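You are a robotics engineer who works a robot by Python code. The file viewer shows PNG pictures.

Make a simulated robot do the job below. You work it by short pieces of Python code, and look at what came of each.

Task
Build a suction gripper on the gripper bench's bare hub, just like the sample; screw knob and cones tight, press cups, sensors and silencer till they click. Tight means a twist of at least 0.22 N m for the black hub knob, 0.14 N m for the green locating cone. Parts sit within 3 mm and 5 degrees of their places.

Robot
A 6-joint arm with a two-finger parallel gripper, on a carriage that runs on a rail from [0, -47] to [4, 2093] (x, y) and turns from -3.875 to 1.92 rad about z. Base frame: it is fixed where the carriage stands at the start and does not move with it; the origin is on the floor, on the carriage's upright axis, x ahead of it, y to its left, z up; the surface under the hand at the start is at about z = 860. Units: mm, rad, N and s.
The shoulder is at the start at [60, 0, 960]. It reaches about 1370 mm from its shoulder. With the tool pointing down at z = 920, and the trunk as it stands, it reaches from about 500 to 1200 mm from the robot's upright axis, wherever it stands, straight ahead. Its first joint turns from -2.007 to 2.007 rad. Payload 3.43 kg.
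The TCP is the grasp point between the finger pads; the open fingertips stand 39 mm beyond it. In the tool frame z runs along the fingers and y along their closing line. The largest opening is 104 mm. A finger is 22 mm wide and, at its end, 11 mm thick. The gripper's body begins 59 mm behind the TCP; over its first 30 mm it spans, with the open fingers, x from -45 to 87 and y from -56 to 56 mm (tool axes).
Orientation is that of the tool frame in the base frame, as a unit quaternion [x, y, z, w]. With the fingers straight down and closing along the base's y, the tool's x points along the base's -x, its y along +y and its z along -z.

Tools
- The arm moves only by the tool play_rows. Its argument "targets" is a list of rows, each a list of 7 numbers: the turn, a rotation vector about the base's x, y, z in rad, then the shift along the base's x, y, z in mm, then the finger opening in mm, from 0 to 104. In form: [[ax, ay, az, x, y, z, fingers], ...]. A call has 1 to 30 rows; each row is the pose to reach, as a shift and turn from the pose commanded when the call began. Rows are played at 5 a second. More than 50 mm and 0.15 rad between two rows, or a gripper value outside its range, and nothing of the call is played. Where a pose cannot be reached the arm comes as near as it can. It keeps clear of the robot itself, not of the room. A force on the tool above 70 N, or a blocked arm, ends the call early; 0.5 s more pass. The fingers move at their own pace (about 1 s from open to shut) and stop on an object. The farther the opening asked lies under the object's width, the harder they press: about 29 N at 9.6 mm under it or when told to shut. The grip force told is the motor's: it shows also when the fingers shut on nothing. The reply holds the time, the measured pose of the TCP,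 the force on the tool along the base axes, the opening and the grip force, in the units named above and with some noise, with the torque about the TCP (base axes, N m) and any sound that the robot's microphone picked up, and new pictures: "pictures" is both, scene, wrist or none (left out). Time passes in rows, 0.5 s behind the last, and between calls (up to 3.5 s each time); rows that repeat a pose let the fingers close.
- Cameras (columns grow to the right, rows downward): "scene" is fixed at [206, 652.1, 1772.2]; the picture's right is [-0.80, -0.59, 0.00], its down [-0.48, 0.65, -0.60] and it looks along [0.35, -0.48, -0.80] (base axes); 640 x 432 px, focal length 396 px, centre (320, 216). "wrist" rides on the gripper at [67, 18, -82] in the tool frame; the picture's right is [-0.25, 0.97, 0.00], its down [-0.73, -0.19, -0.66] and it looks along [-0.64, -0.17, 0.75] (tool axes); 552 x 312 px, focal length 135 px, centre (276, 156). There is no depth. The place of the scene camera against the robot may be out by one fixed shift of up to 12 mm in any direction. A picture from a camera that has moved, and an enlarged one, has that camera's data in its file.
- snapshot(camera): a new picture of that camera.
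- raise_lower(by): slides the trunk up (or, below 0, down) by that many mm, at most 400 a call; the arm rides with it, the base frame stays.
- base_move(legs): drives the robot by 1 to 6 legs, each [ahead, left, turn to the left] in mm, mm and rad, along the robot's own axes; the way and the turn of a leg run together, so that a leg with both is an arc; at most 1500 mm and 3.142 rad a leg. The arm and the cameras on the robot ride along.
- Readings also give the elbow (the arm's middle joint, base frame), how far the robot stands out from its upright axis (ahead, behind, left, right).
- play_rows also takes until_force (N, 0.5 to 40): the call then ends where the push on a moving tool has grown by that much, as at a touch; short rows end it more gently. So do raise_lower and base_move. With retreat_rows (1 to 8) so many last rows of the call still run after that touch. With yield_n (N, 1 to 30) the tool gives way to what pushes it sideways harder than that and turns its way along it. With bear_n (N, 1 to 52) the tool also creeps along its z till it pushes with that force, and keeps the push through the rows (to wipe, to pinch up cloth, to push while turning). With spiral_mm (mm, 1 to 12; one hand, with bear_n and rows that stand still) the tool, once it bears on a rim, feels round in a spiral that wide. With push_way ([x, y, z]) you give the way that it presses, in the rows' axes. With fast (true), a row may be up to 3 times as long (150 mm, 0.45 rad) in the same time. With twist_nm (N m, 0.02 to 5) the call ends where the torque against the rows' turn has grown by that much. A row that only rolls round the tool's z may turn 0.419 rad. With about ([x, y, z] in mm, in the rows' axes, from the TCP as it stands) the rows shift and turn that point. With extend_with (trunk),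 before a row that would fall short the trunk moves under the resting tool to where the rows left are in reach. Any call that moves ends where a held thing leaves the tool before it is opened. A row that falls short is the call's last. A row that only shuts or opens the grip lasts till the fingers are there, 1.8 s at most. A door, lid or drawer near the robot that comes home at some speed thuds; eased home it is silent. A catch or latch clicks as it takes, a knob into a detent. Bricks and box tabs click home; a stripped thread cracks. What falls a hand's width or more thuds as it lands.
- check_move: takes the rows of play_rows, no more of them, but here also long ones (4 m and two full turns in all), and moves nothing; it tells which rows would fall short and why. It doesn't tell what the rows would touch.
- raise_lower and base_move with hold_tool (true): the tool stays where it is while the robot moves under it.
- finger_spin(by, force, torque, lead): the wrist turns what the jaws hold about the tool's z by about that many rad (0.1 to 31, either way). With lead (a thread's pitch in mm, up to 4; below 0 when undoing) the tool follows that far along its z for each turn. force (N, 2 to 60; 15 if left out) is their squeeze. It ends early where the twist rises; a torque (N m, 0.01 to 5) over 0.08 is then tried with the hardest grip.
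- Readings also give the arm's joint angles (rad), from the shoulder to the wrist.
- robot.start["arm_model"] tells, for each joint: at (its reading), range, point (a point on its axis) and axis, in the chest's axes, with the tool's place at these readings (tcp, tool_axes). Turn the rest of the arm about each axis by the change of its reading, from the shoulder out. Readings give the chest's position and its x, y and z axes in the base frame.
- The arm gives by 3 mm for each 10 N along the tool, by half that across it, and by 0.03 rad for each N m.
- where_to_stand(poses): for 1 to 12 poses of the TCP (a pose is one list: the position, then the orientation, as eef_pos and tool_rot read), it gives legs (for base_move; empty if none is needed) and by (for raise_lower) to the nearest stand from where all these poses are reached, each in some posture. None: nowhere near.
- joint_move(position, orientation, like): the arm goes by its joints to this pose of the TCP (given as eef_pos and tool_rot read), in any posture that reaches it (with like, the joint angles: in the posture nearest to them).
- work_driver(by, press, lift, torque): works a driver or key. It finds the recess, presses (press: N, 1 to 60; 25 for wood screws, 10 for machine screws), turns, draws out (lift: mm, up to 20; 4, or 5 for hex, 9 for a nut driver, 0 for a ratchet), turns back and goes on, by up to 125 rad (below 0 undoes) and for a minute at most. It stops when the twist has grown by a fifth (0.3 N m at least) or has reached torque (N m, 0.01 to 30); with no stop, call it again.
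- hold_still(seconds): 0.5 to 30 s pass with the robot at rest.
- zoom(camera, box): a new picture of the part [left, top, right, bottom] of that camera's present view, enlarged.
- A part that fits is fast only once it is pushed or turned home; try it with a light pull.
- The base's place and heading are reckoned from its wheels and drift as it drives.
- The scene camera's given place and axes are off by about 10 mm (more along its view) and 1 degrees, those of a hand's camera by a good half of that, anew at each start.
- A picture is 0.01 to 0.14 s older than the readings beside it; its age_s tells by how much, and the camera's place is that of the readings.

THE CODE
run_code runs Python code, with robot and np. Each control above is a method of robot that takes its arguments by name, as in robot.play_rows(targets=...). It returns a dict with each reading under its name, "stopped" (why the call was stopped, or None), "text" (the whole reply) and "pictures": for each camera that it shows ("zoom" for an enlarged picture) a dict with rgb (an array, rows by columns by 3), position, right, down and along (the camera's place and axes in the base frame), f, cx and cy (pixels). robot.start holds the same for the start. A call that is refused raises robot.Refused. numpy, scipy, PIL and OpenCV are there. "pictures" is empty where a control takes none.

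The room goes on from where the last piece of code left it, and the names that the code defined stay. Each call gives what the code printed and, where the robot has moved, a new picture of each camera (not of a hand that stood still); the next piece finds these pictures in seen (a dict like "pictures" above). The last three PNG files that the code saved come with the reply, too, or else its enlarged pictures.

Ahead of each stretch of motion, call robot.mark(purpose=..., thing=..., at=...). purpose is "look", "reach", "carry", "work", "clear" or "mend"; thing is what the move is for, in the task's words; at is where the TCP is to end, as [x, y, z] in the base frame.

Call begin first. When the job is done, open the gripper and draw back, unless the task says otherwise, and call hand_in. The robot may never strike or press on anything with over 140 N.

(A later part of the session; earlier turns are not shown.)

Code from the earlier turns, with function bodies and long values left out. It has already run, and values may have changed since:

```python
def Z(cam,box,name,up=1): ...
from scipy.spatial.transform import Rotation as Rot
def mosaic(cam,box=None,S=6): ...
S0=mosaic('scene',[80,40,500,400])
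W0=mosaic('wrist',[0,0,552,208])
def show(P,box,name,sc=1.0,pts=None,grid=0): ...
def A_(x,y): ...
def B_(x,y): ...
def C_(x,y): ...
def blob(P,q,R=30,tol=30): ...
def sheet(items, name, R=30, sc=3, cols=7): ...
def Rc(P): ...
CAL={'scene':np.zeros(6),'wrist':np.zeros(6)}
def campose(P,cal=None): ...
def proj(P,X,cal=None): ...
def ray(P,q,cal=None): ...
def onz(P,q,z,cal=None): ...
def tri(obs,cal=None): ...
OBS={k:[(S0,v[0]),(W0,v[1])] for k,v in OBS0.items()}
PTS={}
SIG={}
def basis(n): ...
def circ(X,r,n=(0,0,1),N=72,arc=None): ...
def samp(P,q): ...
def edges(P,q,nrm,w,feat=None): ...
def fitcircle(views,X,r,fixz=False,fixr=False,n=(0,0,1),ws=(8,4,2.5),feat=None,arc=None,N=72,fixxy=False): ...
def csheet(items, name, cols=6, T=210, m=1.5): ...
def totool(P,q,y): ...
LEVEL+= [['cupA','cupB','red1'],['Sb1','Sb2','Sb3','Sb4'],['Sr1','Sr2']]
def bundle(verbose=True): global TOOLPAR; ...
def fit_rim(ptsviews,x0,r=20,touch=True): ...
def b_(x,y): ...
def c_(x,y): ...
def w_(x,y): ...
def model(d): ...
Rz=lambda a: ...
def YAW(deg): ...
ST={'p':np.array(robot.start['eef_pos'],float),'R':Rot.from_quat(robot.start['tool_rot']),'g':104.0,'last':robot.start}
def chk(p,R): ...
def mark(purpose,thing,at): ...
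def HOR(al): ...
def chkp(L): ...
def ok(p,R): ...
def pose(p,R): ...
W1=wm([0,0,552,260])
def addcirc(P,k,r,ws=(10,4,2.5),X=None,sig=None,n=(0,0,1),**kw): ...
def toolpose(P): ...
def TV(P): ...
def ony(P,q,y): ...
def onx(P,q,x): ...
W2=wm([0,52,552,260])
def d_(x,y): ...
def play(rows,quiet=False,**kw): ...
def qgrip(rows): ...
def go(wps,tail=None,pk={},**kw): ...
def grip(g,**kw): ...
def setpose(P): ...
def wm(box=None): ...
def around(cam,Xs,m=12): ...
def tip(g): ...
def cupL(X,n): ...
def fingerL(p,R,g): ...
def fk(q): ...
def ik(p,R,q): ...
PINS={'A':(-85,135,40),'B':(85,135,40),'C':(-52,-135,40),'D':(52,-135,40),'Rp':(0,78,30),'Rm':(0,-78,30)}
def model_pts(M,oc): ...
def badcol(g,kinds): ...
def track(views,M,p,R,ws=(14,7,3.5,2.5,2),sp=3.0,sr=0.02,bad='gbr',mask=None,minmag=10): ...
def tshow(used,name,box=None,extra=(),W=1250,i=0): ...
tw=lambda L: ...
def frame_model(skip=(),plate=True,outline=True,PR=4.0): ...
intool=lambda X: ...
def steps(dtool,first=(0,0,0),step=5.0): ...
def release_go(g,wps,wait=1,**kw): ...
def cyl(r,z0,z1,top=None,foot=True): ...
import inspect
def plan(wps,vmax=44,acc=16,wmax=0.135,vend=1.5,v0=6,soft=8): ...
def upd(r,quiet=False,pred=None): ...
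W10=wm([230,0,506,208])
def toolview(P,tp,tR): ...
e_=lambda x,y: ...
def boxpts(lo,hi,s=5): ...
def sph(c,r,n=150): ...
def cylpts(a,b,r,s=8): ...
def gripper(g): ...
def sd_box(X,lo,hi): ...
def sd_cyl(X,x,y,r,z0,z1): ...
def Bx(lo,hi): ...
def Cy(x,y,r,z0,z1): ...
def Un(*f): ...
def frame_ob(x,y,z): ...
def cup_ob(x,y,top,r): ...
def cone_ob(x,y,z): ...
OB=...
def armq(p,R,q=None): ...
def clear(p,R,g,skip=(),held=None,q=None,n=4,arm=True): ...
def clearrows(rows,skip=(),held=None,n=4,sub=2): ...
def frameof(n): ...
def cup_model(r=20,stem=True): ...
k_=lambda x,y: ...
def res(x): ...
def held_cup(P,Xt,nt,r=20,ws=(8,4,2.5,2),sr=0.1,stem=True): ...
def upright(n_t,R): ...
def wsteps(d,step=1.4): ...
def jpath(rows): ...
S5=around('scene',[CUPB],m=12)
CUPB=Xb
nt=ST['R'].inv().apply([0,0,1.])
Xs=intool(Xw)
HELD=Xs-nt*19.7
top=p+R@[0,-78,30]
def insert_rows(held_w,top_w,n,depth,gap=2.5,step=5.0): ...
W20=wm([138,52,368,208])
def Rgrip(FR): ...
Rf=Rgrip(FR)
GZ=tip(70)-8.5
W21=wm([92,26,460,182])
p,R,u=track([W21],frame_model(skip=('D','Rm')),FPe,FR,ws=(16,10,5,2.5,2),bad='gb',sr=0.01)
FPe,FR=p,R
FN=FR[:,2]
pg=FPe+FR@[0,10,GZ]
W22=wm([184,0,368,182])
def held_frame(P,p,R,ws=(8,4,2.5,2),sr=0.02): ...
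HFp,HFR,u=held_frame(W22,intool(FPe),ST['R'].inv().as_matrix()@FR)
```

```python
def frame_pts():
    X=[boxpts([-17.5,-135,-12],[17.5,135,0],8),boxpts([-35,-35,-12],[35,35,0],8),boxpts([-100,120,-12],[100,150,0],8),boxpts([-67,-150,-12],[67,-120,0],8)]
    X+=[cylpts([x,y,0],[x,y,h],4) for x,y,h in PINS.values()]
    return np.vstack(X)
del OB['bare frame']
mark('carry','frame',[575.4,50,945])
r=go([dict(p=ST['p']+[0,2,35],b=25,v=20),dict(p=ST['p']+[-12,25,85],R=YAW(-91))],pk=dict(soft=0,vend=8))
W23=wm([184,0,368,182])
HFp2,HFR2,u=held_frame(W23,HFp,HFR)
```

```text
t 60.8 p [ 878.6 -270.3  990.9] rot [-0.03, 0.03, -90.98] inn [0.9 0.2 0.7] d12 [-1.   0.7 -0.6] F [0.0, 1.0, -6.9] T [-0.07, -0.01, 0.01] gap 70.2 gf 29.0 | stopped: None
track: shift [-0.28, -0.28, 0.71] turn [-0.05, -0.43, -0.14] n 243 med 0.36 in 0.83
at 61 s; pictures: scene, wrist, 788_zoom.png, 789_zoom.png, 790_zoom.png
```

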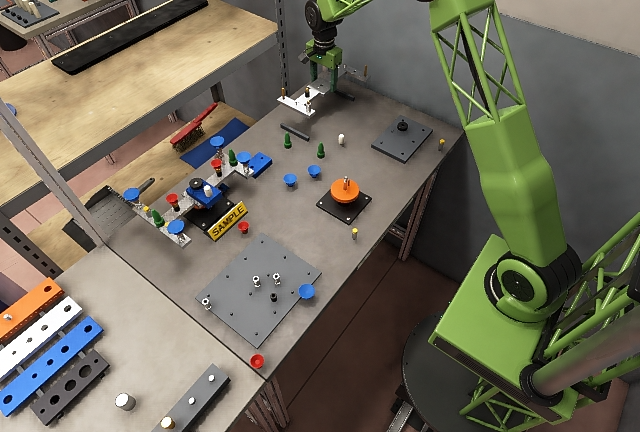

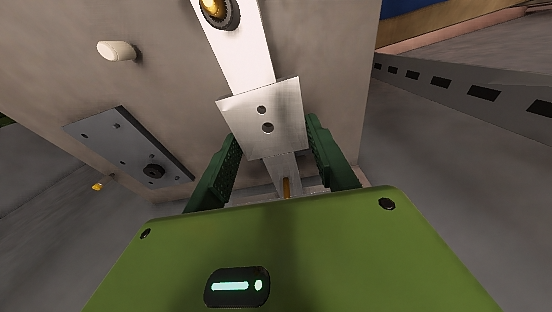

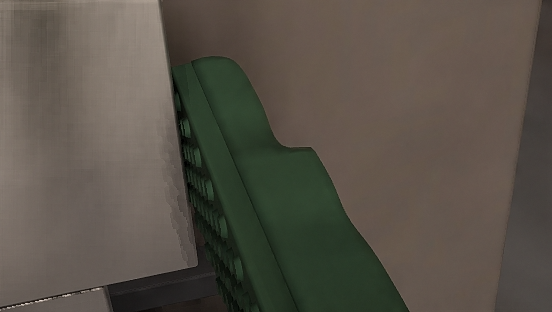

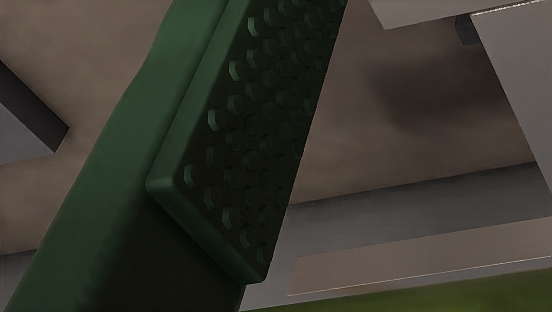

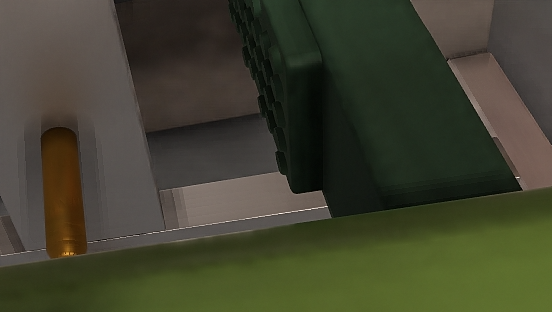

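```python
HFp,HFR=HFp2,HFR2
it=[addcirc(W10,'stud',4.0,ws=(16,6,2.5)),addcirc(W10,'hub',40,ws=(10,5,2.5))]
q,e,c=blob(W10,(1800+393/1.2,100+507/1.2),34,70); OBS['pin'].append((W10,q))
q,_,_=blob(W10,proj(W10,PTS['cone2']),20,10)
OBS['hs2']=[(S0,(1800+619/2,930+764/2)),(W1,B_(913,321)),(W2,(200+731/.9,300+167/.9))]
OBS['hs3']=[(S0,(1800+843/2,930+512/2)),(W1,B_(621,422)),(W2,(200+258/.9,300+329/.9)),(W10,(1610+0,0))][:3]
OBS['hs4']=[(W0,B_(962,263)),(W10,(1800+169/1.2,100+729/1.2))]
for k in('hs2','hs3'): OBS[k][0]=(S0,(OBS[k][0][1][0]-20,OBS[k][0][1][1]))
LEVEL.append(['hs1','hs2','hs3','hs4'])
sheet([(k,P,q) for k in('hs2','hs3','hs4','pin') for P,q in OBS[k]],'a',R=35,sc=4,cols=4)
```

```text
stud shift [-0.1 -0.5  0. ] r 3.91 e 0.23
hub shift [ 0.  -0.6  0. ] r 39.52 e 0.23
at 61 s; pictures: a.png
```

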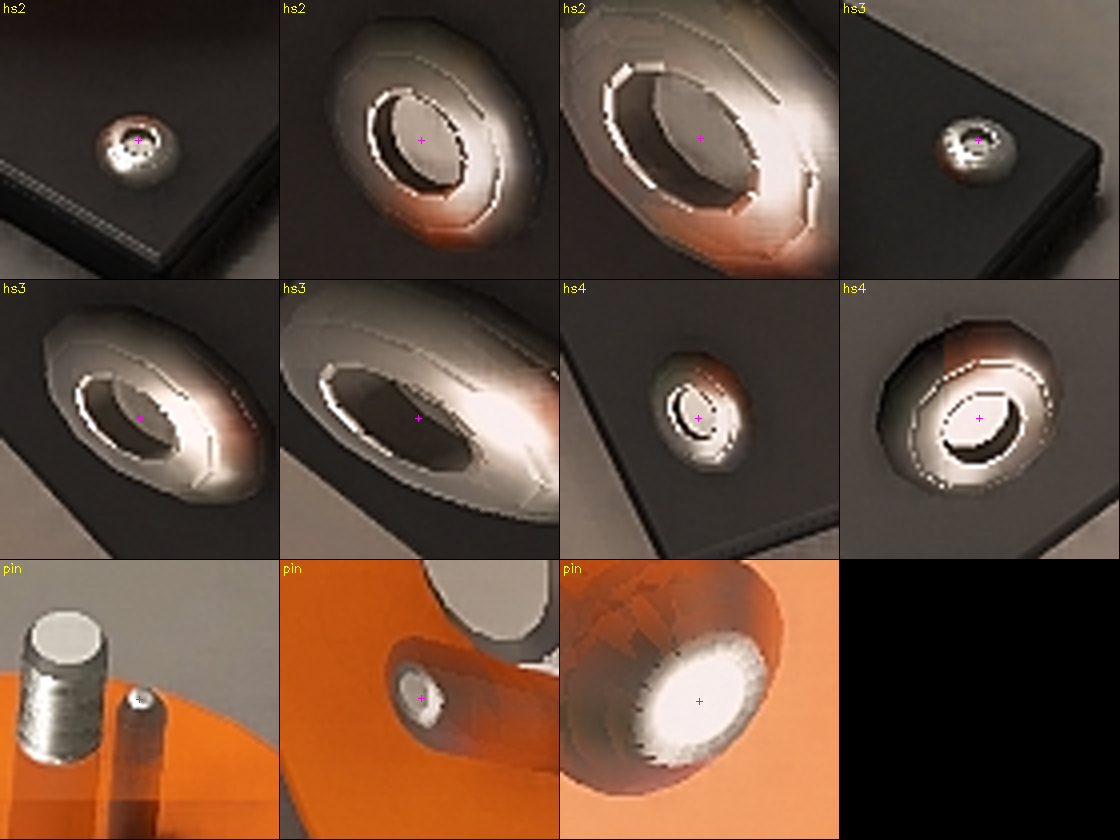

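```python
for k,cs in {'hs2':[(.2,.2),(-1,.5),(-4.5,0)],'hs3':[(-1.2,0),(-3,.2),(-5.2,.2)],'hs4':[(-1.5,-1.8),(.5,2)]}.items():
    OBS[k]=[(P,np.array(q)+c) for (P,q),c in zip(OBS[k],cs)]
OBS['pin'][1]=(W0,OBS['pin'][1][1]+[-1,-1.2]); SIG['pin']=1.0
W2['sig']=2;W10['sig']=1.5
CAL0={k:v.copy() for k,v in CAL.items()}
src=inspect.getsource(bundle) if False else None
bundle(['hub','stud','pin','hs1','hs2','hs3','hs4'])
print(CAL0['wrist'],CAL['wrist'])
h=np.array([PTS[k] for k in('hs1','hs2','hs3','hs4')]);c=h.mean(0);ref=np.array([[1,1],[-1,1],[-1,-1],[1,-1]])
ang=np.mean([np.arctan2(*(a-c)[1::-1])-np.arctan2(b[1],b[0]) for a,b in zip(h,ref)]);print(c,np.degrees(ang),np.linalg.norm((h-c)[:,:2],axis=1)/2**.5)
d=PTS['stud']-PTS['pin'];print(np.degrees(np.arctan2(-d[0],d[1])),d)
HUB=np.array([*PTS['stud'][:2],PTS['hub'][2]]);HYAW=ang
```

```text
cost 13.9 scene [ 1.9 12.7 -8.3] [0.13, -0.24, -0.39] wrist [5.22, 2.29, -9.75] [0.3, -0.1, 0.15] sd [0.2 0.5 0.7] [0.08, 0.09, 0.07]
stud [575.2  38.4 971.2] sd [0.4 0.3 0.8] res [0.2, 0.3, 0.1, 0.2]
pin [575.3  20.5 945. ] sd [0.4 0.3 0.9] res [0.5, 0.3, 0.1]
hs1 [623.4  86.5 872.7] sd [0.4 0.4 0.9] res [0.4, 0.2]
hub [575.3  38.4 921.2] sd [0.4 0.3 0.8] res [0.2, 0.2, 0.1, 0.2]
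hs2 [527.4  86.9 872.7] sd [0.4 0.4 0.9] res [0.2, 0.1, 0.5]
hs3 [527.2  -8.9 872.8] sd [0.4 0.6 0.9] res [0.5, 0.1, 0.7]
hs4 [622.8  -9.5 872.7] sd [0.5 0.4 0.9] res [0.3, 0.5]
[ 5.4  2.2 -9.7  0.  -0.   0. ] [ 5.2  2.3 -9.8  0.  -0.   0. ]
[575.2  38.8 872.7] -0.29461766154429936 [48.  48.  47.8 47.9]
0.2816910150077087 [-0.1 17.9 26.2]
at 61 s; pictures: none, as the robot has not moved
```

```python
HYAW=np.radians(-0.2)
def tool_for(obj_p,obj_R,Hp,HR):
    R=Rot.from_matrix(obj_R@HR.T); return np.asarray(obj_p)-R.apply(Hp),R
ph,Rh=tool_for(HUB+[0,0,12+50+7],Rz(HYAW),HFp,HFR)
hp=HFp+frame_pts()@HFR.T
rows=plan([dict(p=[800,-190,1035],R=YAW(-45),b=60),dict(p=[680,-65,1045],R=YAW(25),b=60),dict(p=ph+[0,0,24],R=Rh,b=8),dict(p=ph,v=12)],wmax=0.145)
print(len(rows),clearrows(rows,held=hp,n=6),robot.check_move(targets=rows)['text'][:200])
```

```text
26 [(6.7, 'hub', 'held', 26), (36.6, 'post', 'held', 1), (56.3, 'cone1', 'held', 3), (56.5, 'cone2', 'held', 3), (60.0, 'wall', 'held', 1), (76.3, 'sil', 'held', 3)] every row is in reach
at 61 s; pictures: scene, wrist
```

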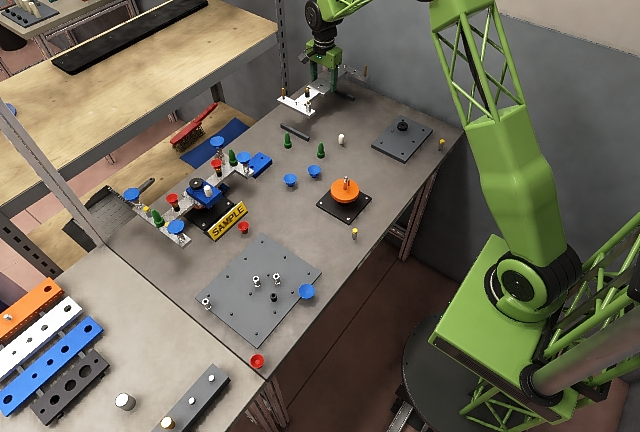

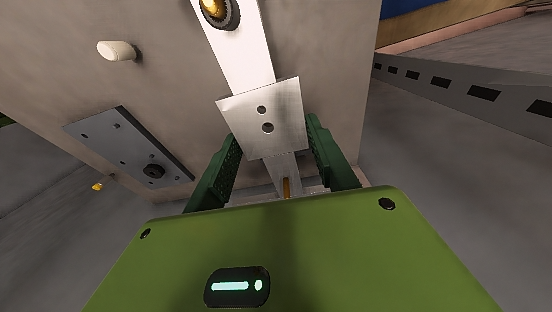

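```python
r=play(rows)
W24=wm([92,0,460,208])
HFp2,HFR2,u=held_frame(W24,HFp,HFR)
S6=around('scene',[HUB+[x,y,z] for x in(-110,110) for y in(-160,160) for z in(-60,90)],m=2)
show(W24,[600,0,2700,1250],'a',0.6,grid=100)
show(S6,S6['box'],'b',1.0,grid=100)
```

```text
t 66.3 p [ 574.1   49.3 1014.1] rot [0.03, -0.1, 89.35] inn [-1.1 -0.4  0.1] d12 [ 1.7 -1.3 -0.7] F [0.9, -0.3, -7.7] T [0.02, 0.01, 0.01] gap 70.2 gf 29.1 | stopped: None
track: shift [0.04, -0.08, 0.29] turn [-0.17, 0.07, 0.06] n 263 med 0.47 in 0.89
at 66 s; pictures: scene, wrist, a.png, b.png
```

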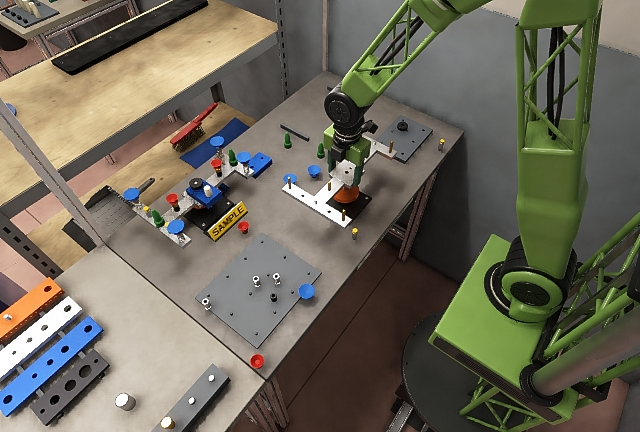

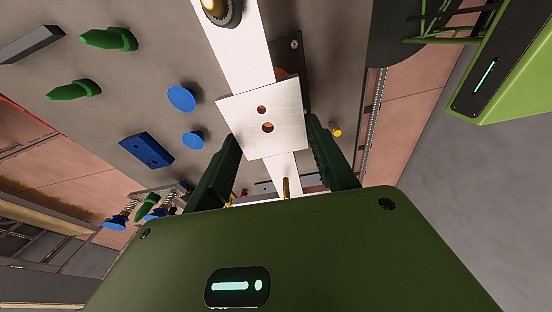

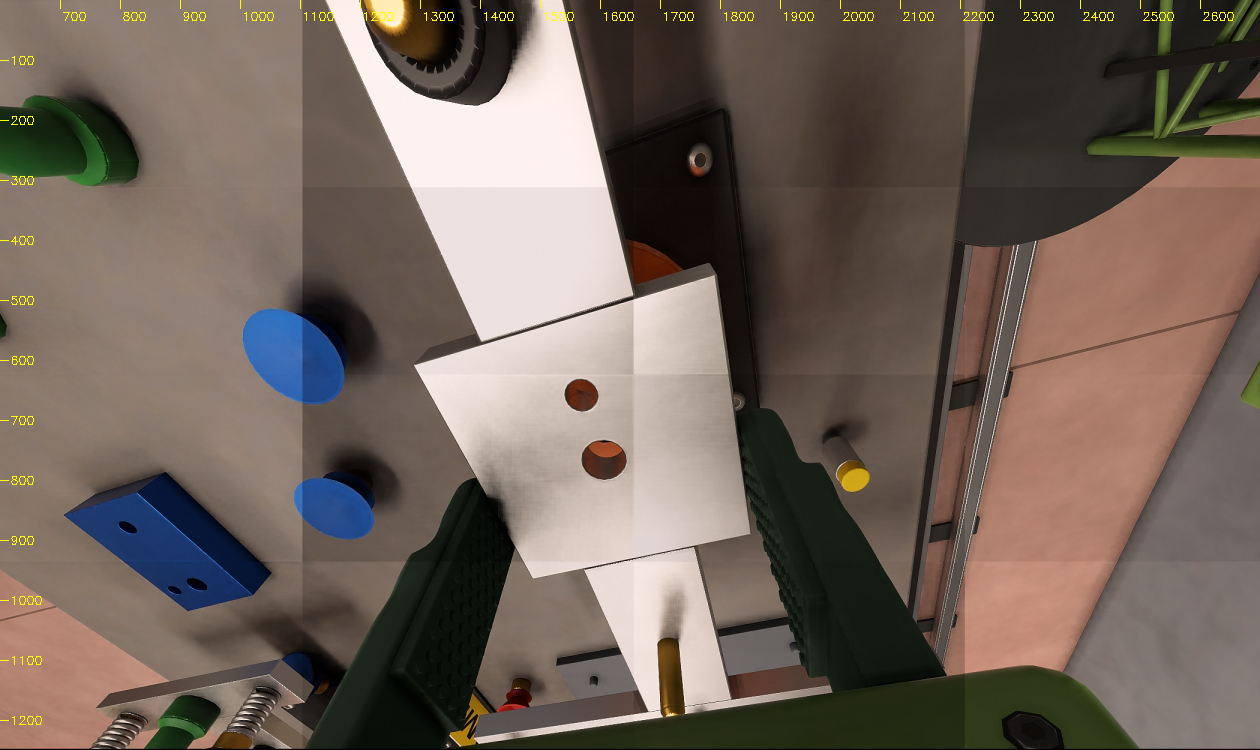

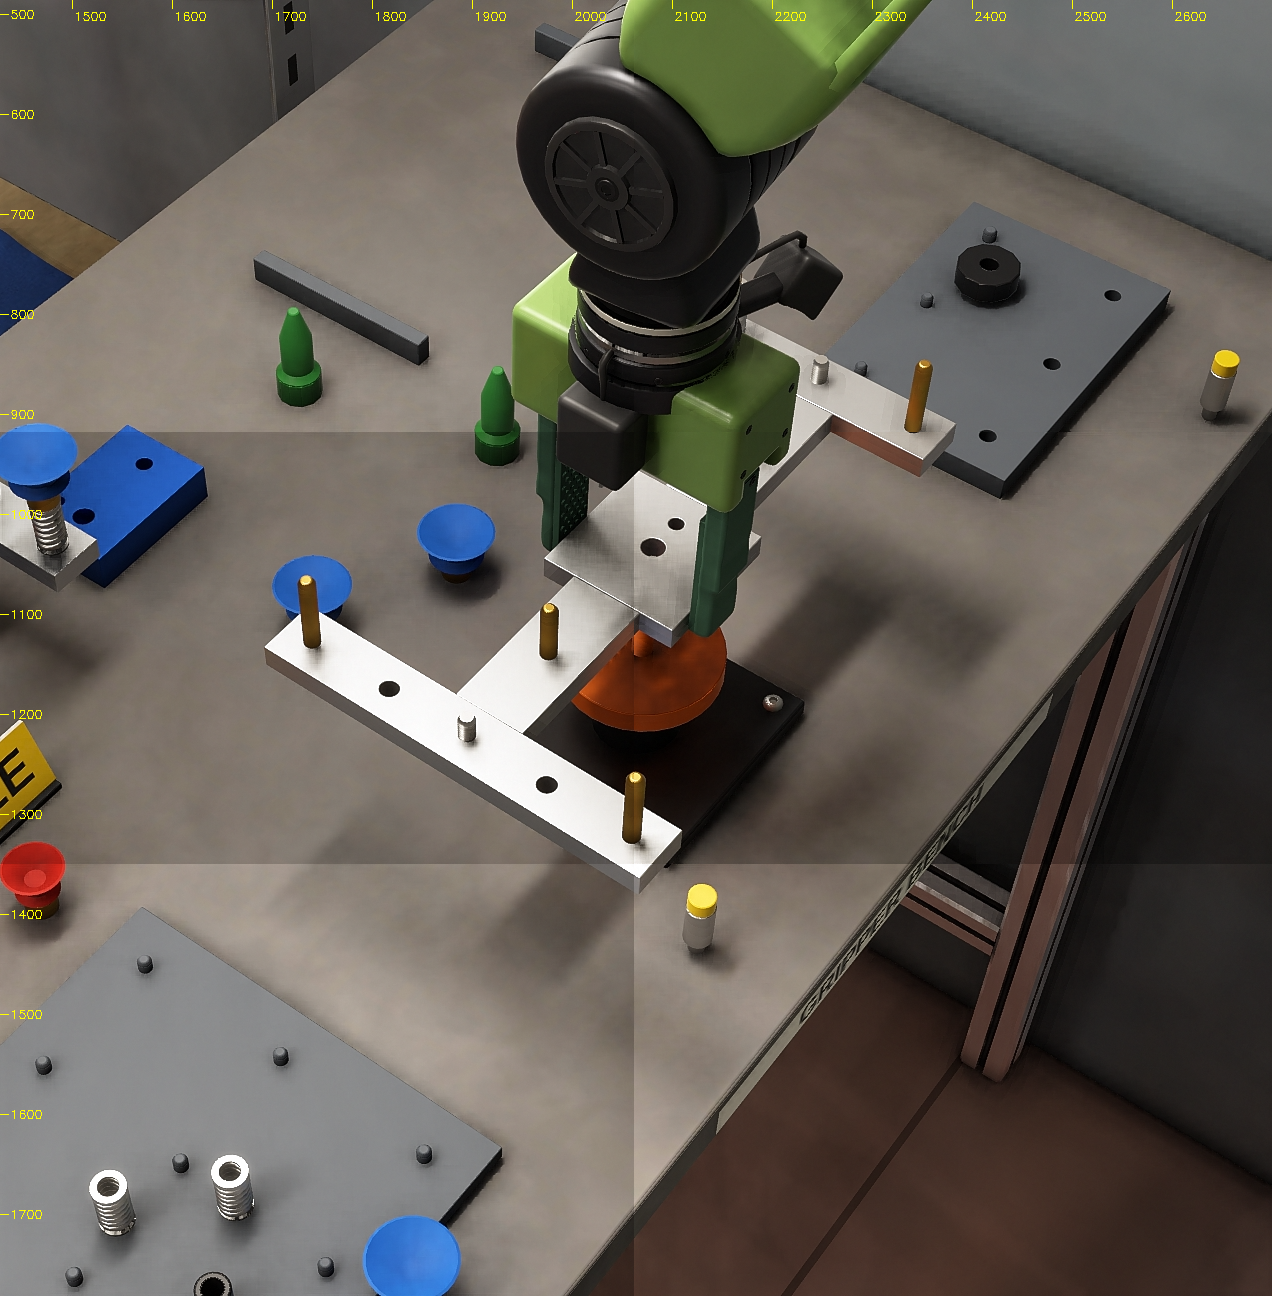

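```python
for k,P_,rr in [('sen1',S0,6.5),('sen2',S0,6.5),('cupC',S0,20),('red2',S0,15),('spr4',S0,7.65)]:
    PTS[k]=onz(S0,OBS[k][0][1],PTS[k][2])
PTS['cupB']=CUPB.copy(); OBS['cupB0']=OBS.pop('cupB');PTS['cupB0']=np.array([595.2,153.3,889.4]);LEVEL[:]=[[('cupB0' if k=='cupB' else k) for k in L] for L in LEVEL]
Xb,_,_=fitcircle([S5],CUPB,20,fixz=True,ws=(3,2));PTS['cupB']=Xb
LM={'cupA':19.9,'cupB':19.9,'cupC':19.9,'red1':14.9,'red2':14.9,'spr2':7.65,'spr3':7.65,'spr4':7.65,'sen1':6.5,'sen2':6.5,'bh1':5.9,'bh3':4.6,'th1':4.7,'th2':4.7,'th3':4.7,'hs1':2.1,'hs2':2.1,'hs3':2.1,'hs4':2.1,'hub':39.8}
def relocate(P,keys,extra=(),ws=(12,6,3,2),sp=1.5,sr=0.002,bad='g',apply=True):
    c=ST['p'].copy()
    M=[('c',PTS[k]-c,LM[k]) for k in keys]+[(m[0],*[v-c if isinstance(v,np.ndarray) else v for v in m[1:]]) for m in extra]
    p,R,u=track([P],M,c,np.eye(3),ws=ws,sp=sp,sr=sr,bad=bad)
    tp=c+R.T@(ST['p']-p);tR=Rot.from_matrix(R.T)*ST['R']
    u=[(dict(P),X) for _,X in u]
    if apply:
        ST['p']=tp;ST['R']=tR;ST['var']=0.2**2;setpose(P)
    print('tool at',tp)
    return u
u=relocate(W24,['cupA','cupB','sen1','bh1','bh3','hs3'])
fw=tw(HFp2);fR=ST['R'].as_matrix()@HFR2
print('wrist: frame at',fw,np.degrees(Rot.from_matrix(fR).as_rotvec()).round(2).tolist())
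p,R,u2=track([S6],frame_model(skip=('D','Rm')),fw,fR,ws=(6,3,2),sp=[2,2,0.3],sr=0.005,bad='gb');print('scene',p,np.degrees(Rot.from_matrix(R).as_rotvec()).round(2).tolist())
tshow(u,'a');tshow(u2,'b')
```

```text
track: shift [-0.16, -0.08, 0.61] turn [-0.02, 0.13, 0.14] n 197 med 0.22 in 0.93
tool at [ 574.2   49.4 1013.5]
wrist: frame at [574.6  38.2 989.3] [-0.01, 0.01, -0.46]
track: shift [0.06, -1.61, 0.4] turn [-0.43, -0.03, -0.38] n 574 med 0.26 in 0.96
scene [574.6  36.5 989.7] [-0.43, -0.02, -0.84]
at 66 s; pictures: a.png, b.png
```

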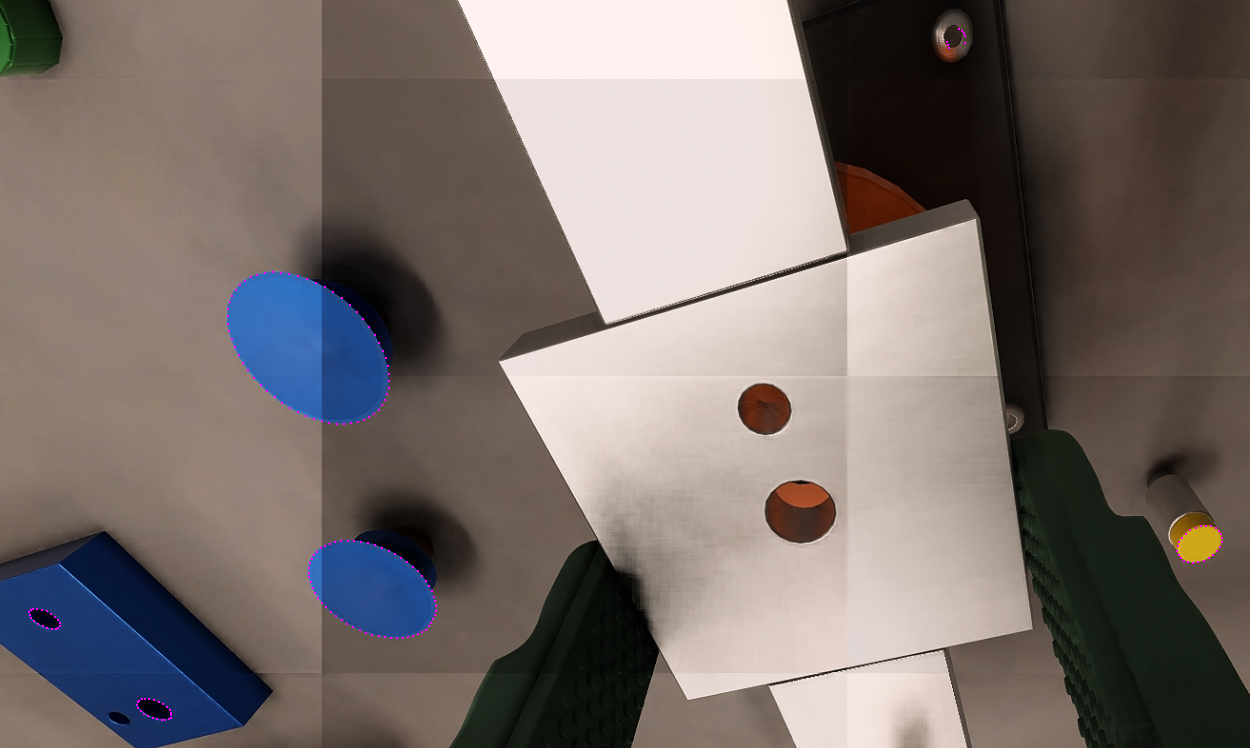

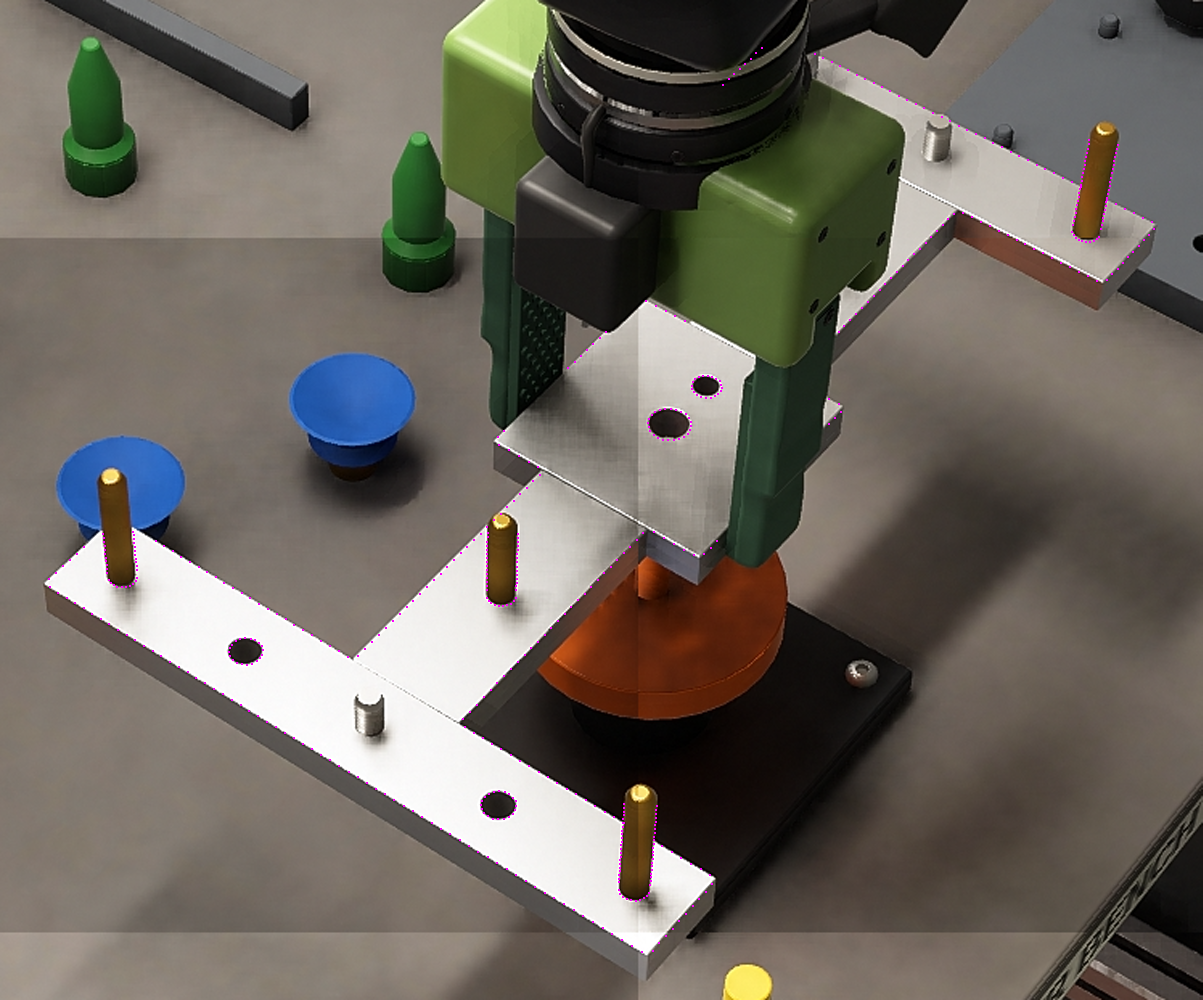

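```python
st=PTS['stud']
L=[circ(fw,6,fR[:,2]),circ(fw-12*fR[:,2],6,fR[:,2]),circ(st,4),circ(st-[0,0,1],5)]
L2=[circ(fw+fR@[0,-18,0],4.2,fR[:,2]),circ(fw+fR@[0,-18,-12],4.2,fR[:,2])]
csheet([('',W24,L),('',W24,L2)],'a',cols=2,T=620,m=1.3)
csheet([('',S6,[circ(HUB,40),circ(HUB,5),circ(PTS['hs3'],2.1)]),('',S6,[circ(PTS['cupA'],20)]),('',S6,[circ(PTS['sen1'],6.5)])],'b',cols=3,T=420,m=1.2)
```

```text
at 66 s; pictures: a.png, b.png
```

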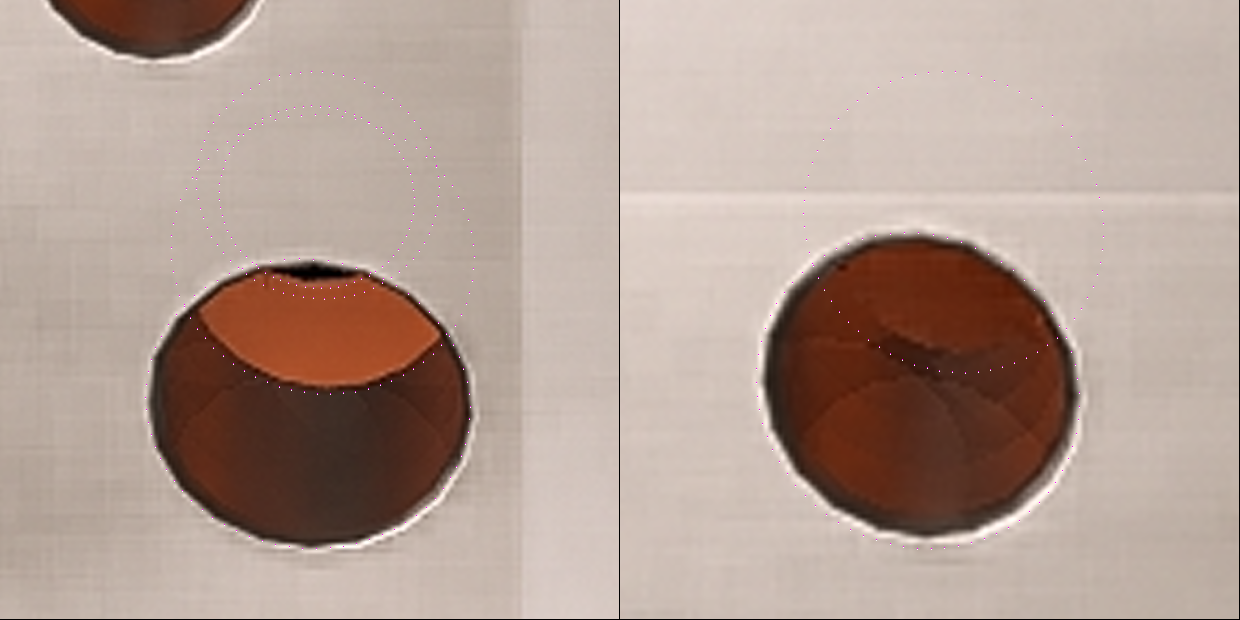

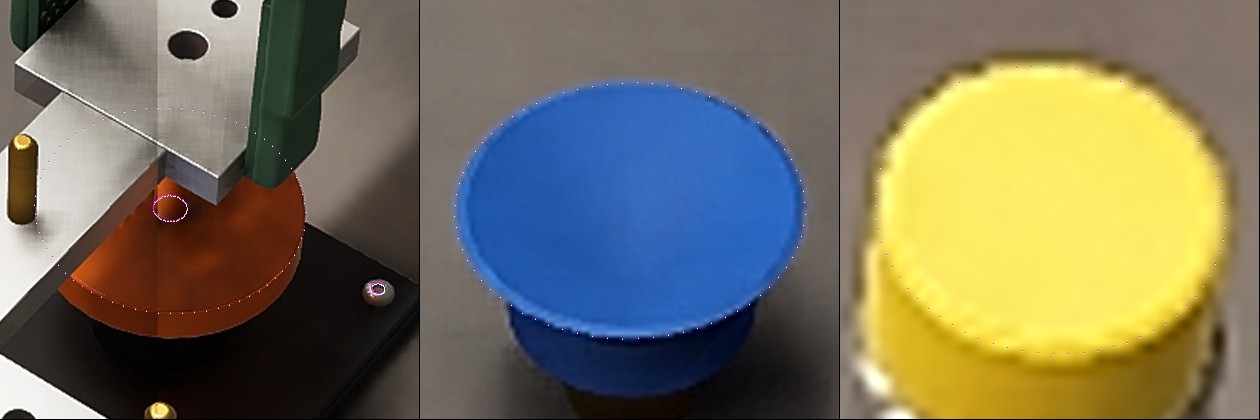

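```python
f0=np.array([574.25,37.8,991.2]); ST['p'][2]=1014.2
HFp=intool(f0); print(HFp)
rows=insert_rows(f0-[0,0,12],PTS['stud'],[0,0,1],52.0)
dR=np.array([0.002,0,np.radians(0.45)])
for i,r_ in enumerate(rows):
    k=min(1,(i+1)/2); r_[:3]=list(dR*k); c=Rot.from_rotvec(dR*k).apply(ST['p']-f0)-(ST['p']-f0); r_[3:6]=list(np.array(r_[3:6])+c)
r=play(rows,until_force=9)
W25=wm([184,0,368,182])
show(W25,[1104,200,2208,1100],'a',1.0,grid=100)
```

```text
[11.6 -0.1 23. ]
t 68.3 p [575.2  49.7 990.3] rot [0.12, -0.2, 89.72] inn None d12 [ 0.1  0.9 -1.4] F [0.5, -0.2, -8.0] T [0.01, 0.03, 0.01] gap 70.2 gf 28.6 | stopped: stopped in row 8: the force on the tool changed by as much as was asked; the commanded pose now lies on the row's line, as far along as the tool got
at 68 s; pictures: scene, wrist, a.png
```

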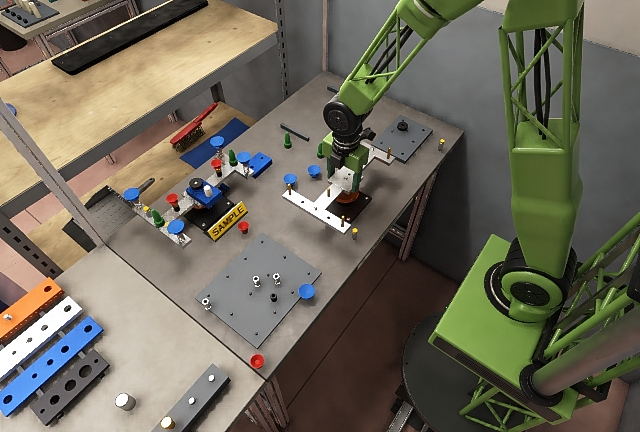

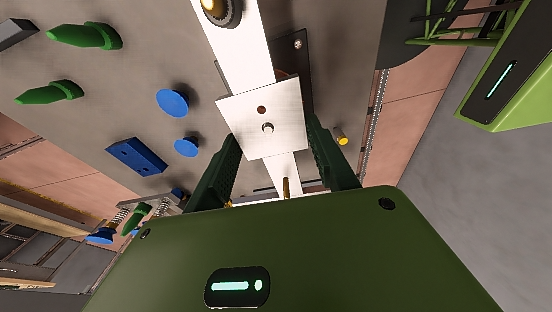

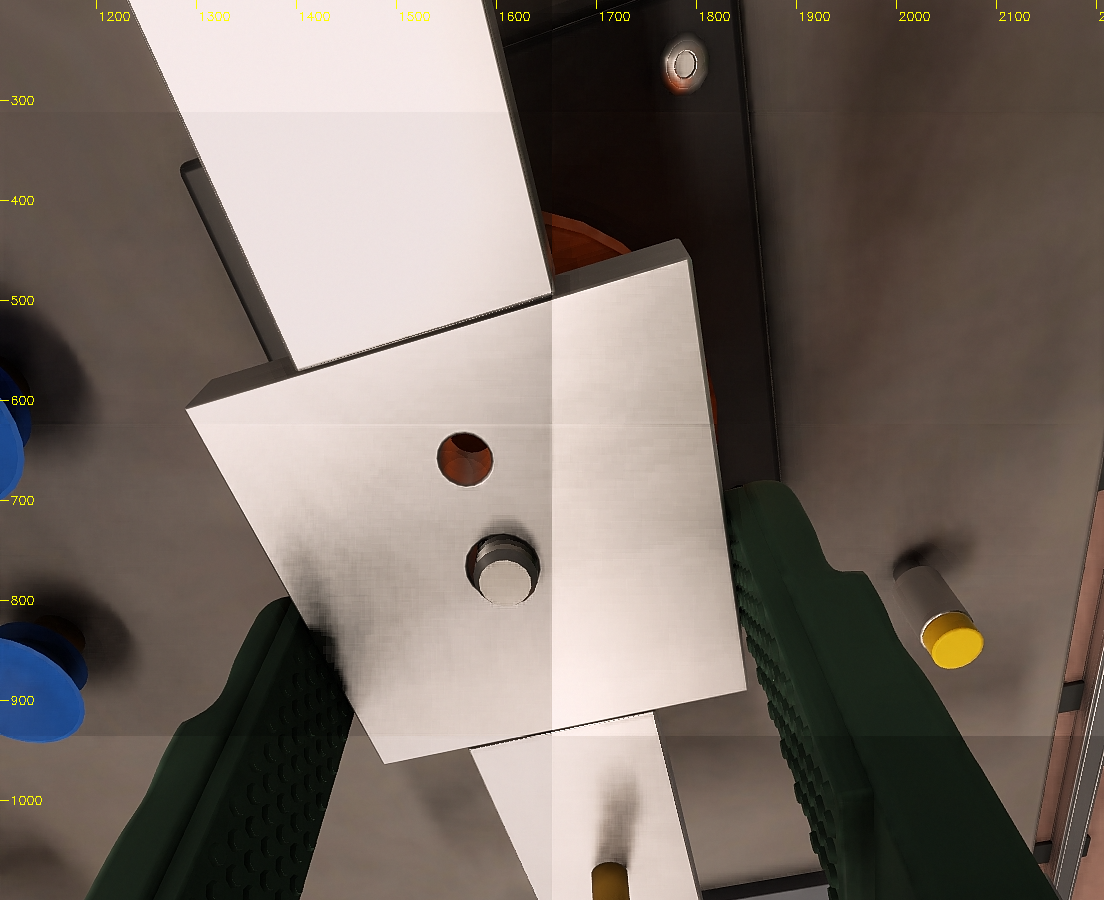

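```python
V=TV(W25)
Xh,rh,e=fitcircle([V],HFp,5.9,fixz=True,ws=(6,3,2),arc=(-1.9,1.9));print('hole',Xh,rh,e)
Xp,rp,e=fitcircle([V],HFp+[18,0,0],4.1,fixz=True,ws=(6,3,2));print('pin hole',Xp,rp,e)
Xs_,rs,e=fitcircle([V],intool(PTS['stud']),3.92,fixz=True,ws=(8,3,2));print('stud',Xs_,rs,e)
Xs3,rs,e=fitcircle([V],Xs_,3.92,fixr=True,ws=(3,2));print('stud by size',Xs3)
u=relocate(W25,['cupA','cupB','sen1','hs3'],apply=False)
csheet([('',V,[circ(Xh,rh),circ(Xs_,3.92),circ([Xs_[0],Xs_[1],Xh[2]],5)]),('',V,[circ(Xp,rp),circ(Xp+[0,0,12],rp),circ(intool(PTS['pin']),1.5),circ(intool(PTS['pin']-[0,0,3]),3)])],'a',cols=2,T=620,m=1.3)
```

```text
hole [11.7 -0.1 23. ] 5.896508119736456 0.14272216404092677
pin hole [29.7 -0.2 23. ] 3.979681292533443 0.2043884250102701
stud [11.1  0.3 19.1] 4.015776409984813 0.13525328645342688
stud by size [12.4  0.8 16.6]
track: shift [-0.58, -0.33, 1.77] turn [0.03, 0.07, 0.06] n 89 med 0.23 in 0.91
tool at [575.7  50.1 988.5]
at 68 s; pictures: a.png
```

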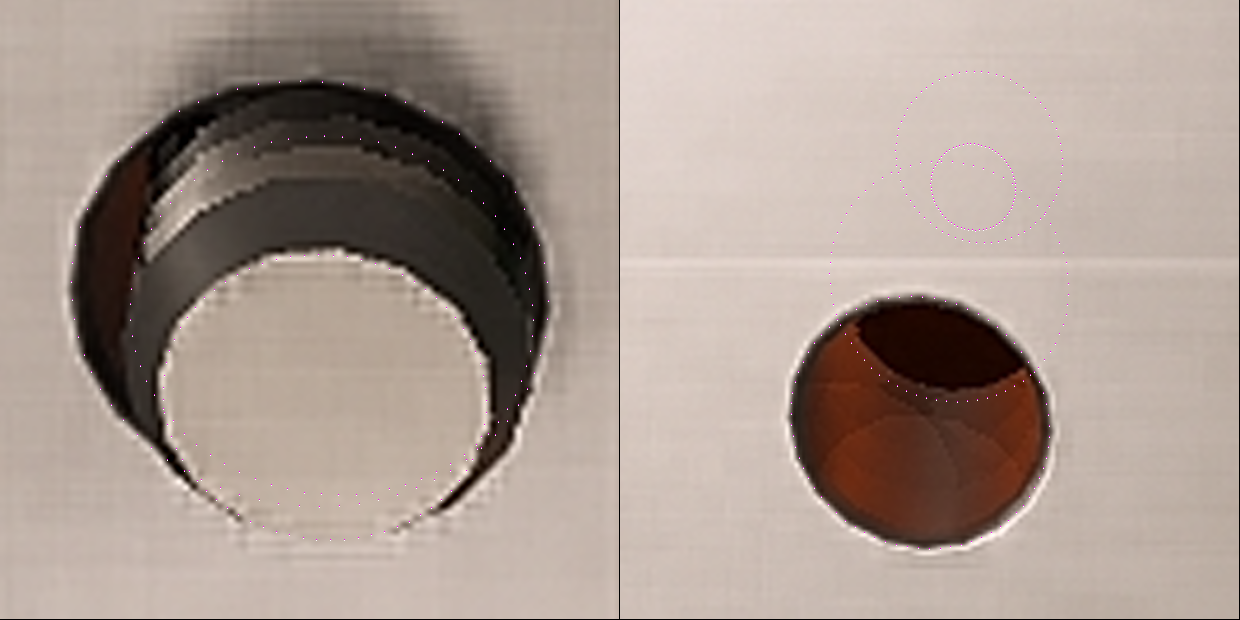

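```python
ST['p']=np.array([575.7,50.1,989.0])
rows=[[0,0,0,*map(float,ST['R'].apply([0.35,0.75,0.5])),57.]]+steps([0,0,35],first=[0.35,0.75,0.5],step=4.4)
r=play(rows,until_force=12)
W26=wm([230,78,322,182])
show(W26,[1380,468,1932,1092],'a',1.5,grid=100)
```

```text
t 70.6 p [575.2  49.8 956.2] rot [0.14, -0.21, 89.71] inn [ 0.3 -0.1  3.5] d12 [ 1.5 -0.8 -0.8] F [0.6, 0.4, -3.5] T [0.17, 0.0, -0.04] gap 70.2 gf 28.7 | stopped: None
at 71 s; pictures: scene, wrist, a.png
```

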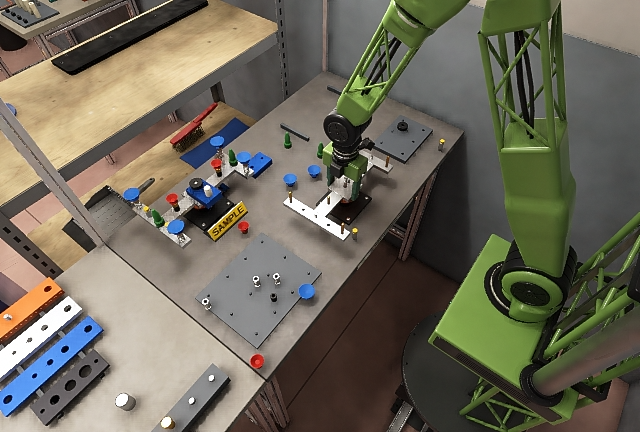

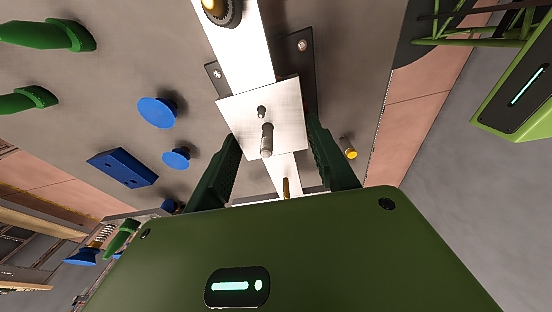

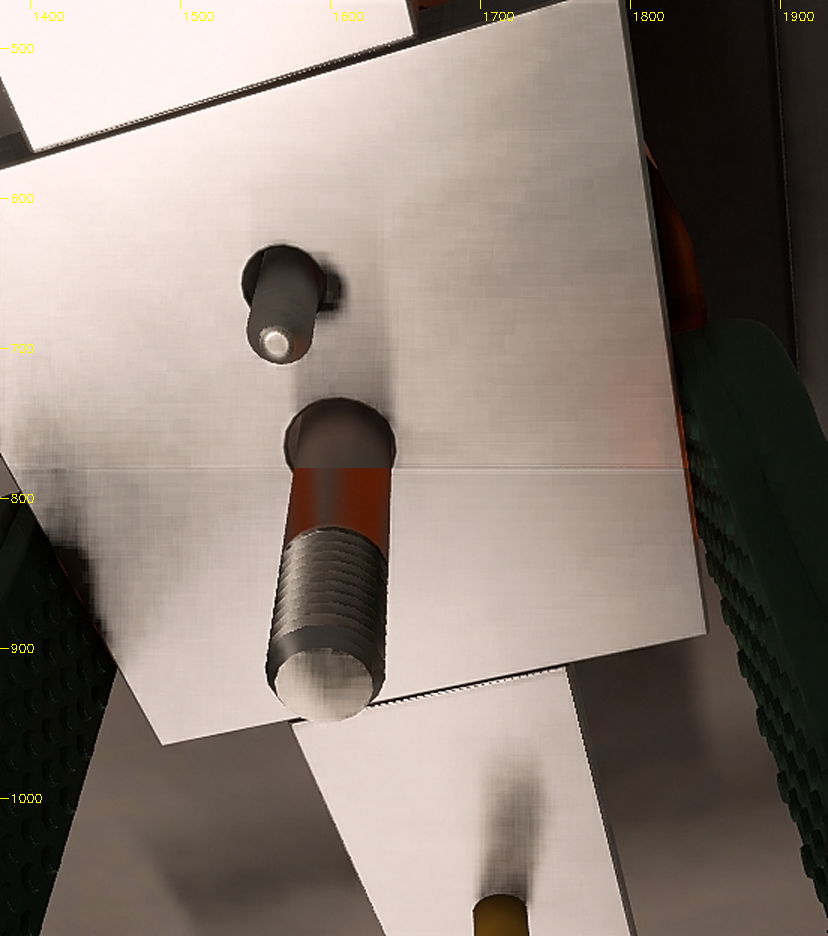

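```python
FZ=933.2
FP=np.array([HUB[0],HUB[1],FZ]);FR=Rz(HYAW)
def pinw(k,z=None):
    x,y,h=PINS[k]; return FP+FR@[x,y,h if z is None else z]
OB['frame']=Un(frame_ob(*FP),*[Cy(*pinw(k)[:2],4,FZ,pinw(k)[2]) for k in PINS],Cy(*pinw('D')[:2],7.7,FZ,FZ+30),Cy(*pinw('Rm')[:2],7.7,FZ,FZ+20),Cy(FP[0],FP[1]+135,4,FZ,FZ+14),Cy(FP[0],FP[1]-135,4,FZ,FZ+14))
# block: origin at the big hole on its top face; axes as on the finished gripper (silencer hole at -x, pin hole at -y)
BP=PTS['bh1'].copy(); d=PTS['bh1']-PTS['bh3']; BR=Rz(np.arctan2(d[1],d[0])); print(BP,np.degrees(np.arctan2(d[1],d[0])),np.linalg.norm(d))
def block_model(top=True):
    o=[(17.8,26.8),(-63.8,26.8),(-63.8,-26.8),(17.8,-26.8)]
    return [('l',np.array([*o[i],0.]),np.array([*o[(i+1)%4],0.])) for i in range(4)]+[('c',np.array([0,0,0.]),5.8),('c',np.array([0,-18,0.]),4.0),('c',np.array([-47,0,0.]),4.6)]
def Rblock(BR):
    x=-BR[:,0];z=-BR[:,2];return Rot.from_matrix(np.array([x,np.cross(z,x),z]).T)
GZ=tip(54)-14
pg=BP+BR@[-21,0,GZ]
mark('clear','frame',ST['p']+[0,0,60])
r=grip(80,quiet=True)
mark('reach','blue block',pg)
rows=qgrip(plan([dict(p=ST['p']+[0,0,75],b=35),dict(p=pg+[0,-4,120],R=Rblock(BR),g=68,b=60),dict(p=pg+[0,0,26],v=24)]))
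print(len(rows),clearrows(rows),clear(pg,Rblock(BR),68)[0])
r=play(rows)
W27=wm([184,52,368,182])
p,R,u=track([W27],block_model(),BP,BR,ws=(16,8,4,2.5,2),bad='g',sr=0.004,sp=[3,3,1])
print(intool(p),np.degrees((Rblock(R)*ST['R'].inv()).as_rotvec()))
tshow(u,'a')
```

```text
[874.1 107.8 881.3] 90.47717188707225 46.96262094223975
15 [(4.8, 'frame', 'fingers', 1), (7.2, 'hub', 'fingers', 1), (10.7, 'block', 'fingers', 15), (14.8, 'sample top', 'back', 15)] [(5.3, 'table', 'fingers'), (6.1, 'block', 'fingers'), (14.8, 'sample top', 'back'), (29.4, 'sample frame', 'back')]
t 75.0 p [873.4  87.2 921.6] rot [0.01, 0.02, 90.57] inn [-1.1  0.5 -1.7] d12 [-0.1  0.4 -0.4] F [0.3, -0.6, -0.8] T [0.0, -0.01, 0.01] gap 67.8 gf 0.0 | stopped: None
track: shift [-0.01, 0.99, -0.81] turn [0.34, 0.12, -0.07] n 151 med 0.44 in 0.91
[-21.6  -0.9  41. ] [ 0.3  0.1 -0.2]
at 75 s; pictures: scene, wrist, a.png
```

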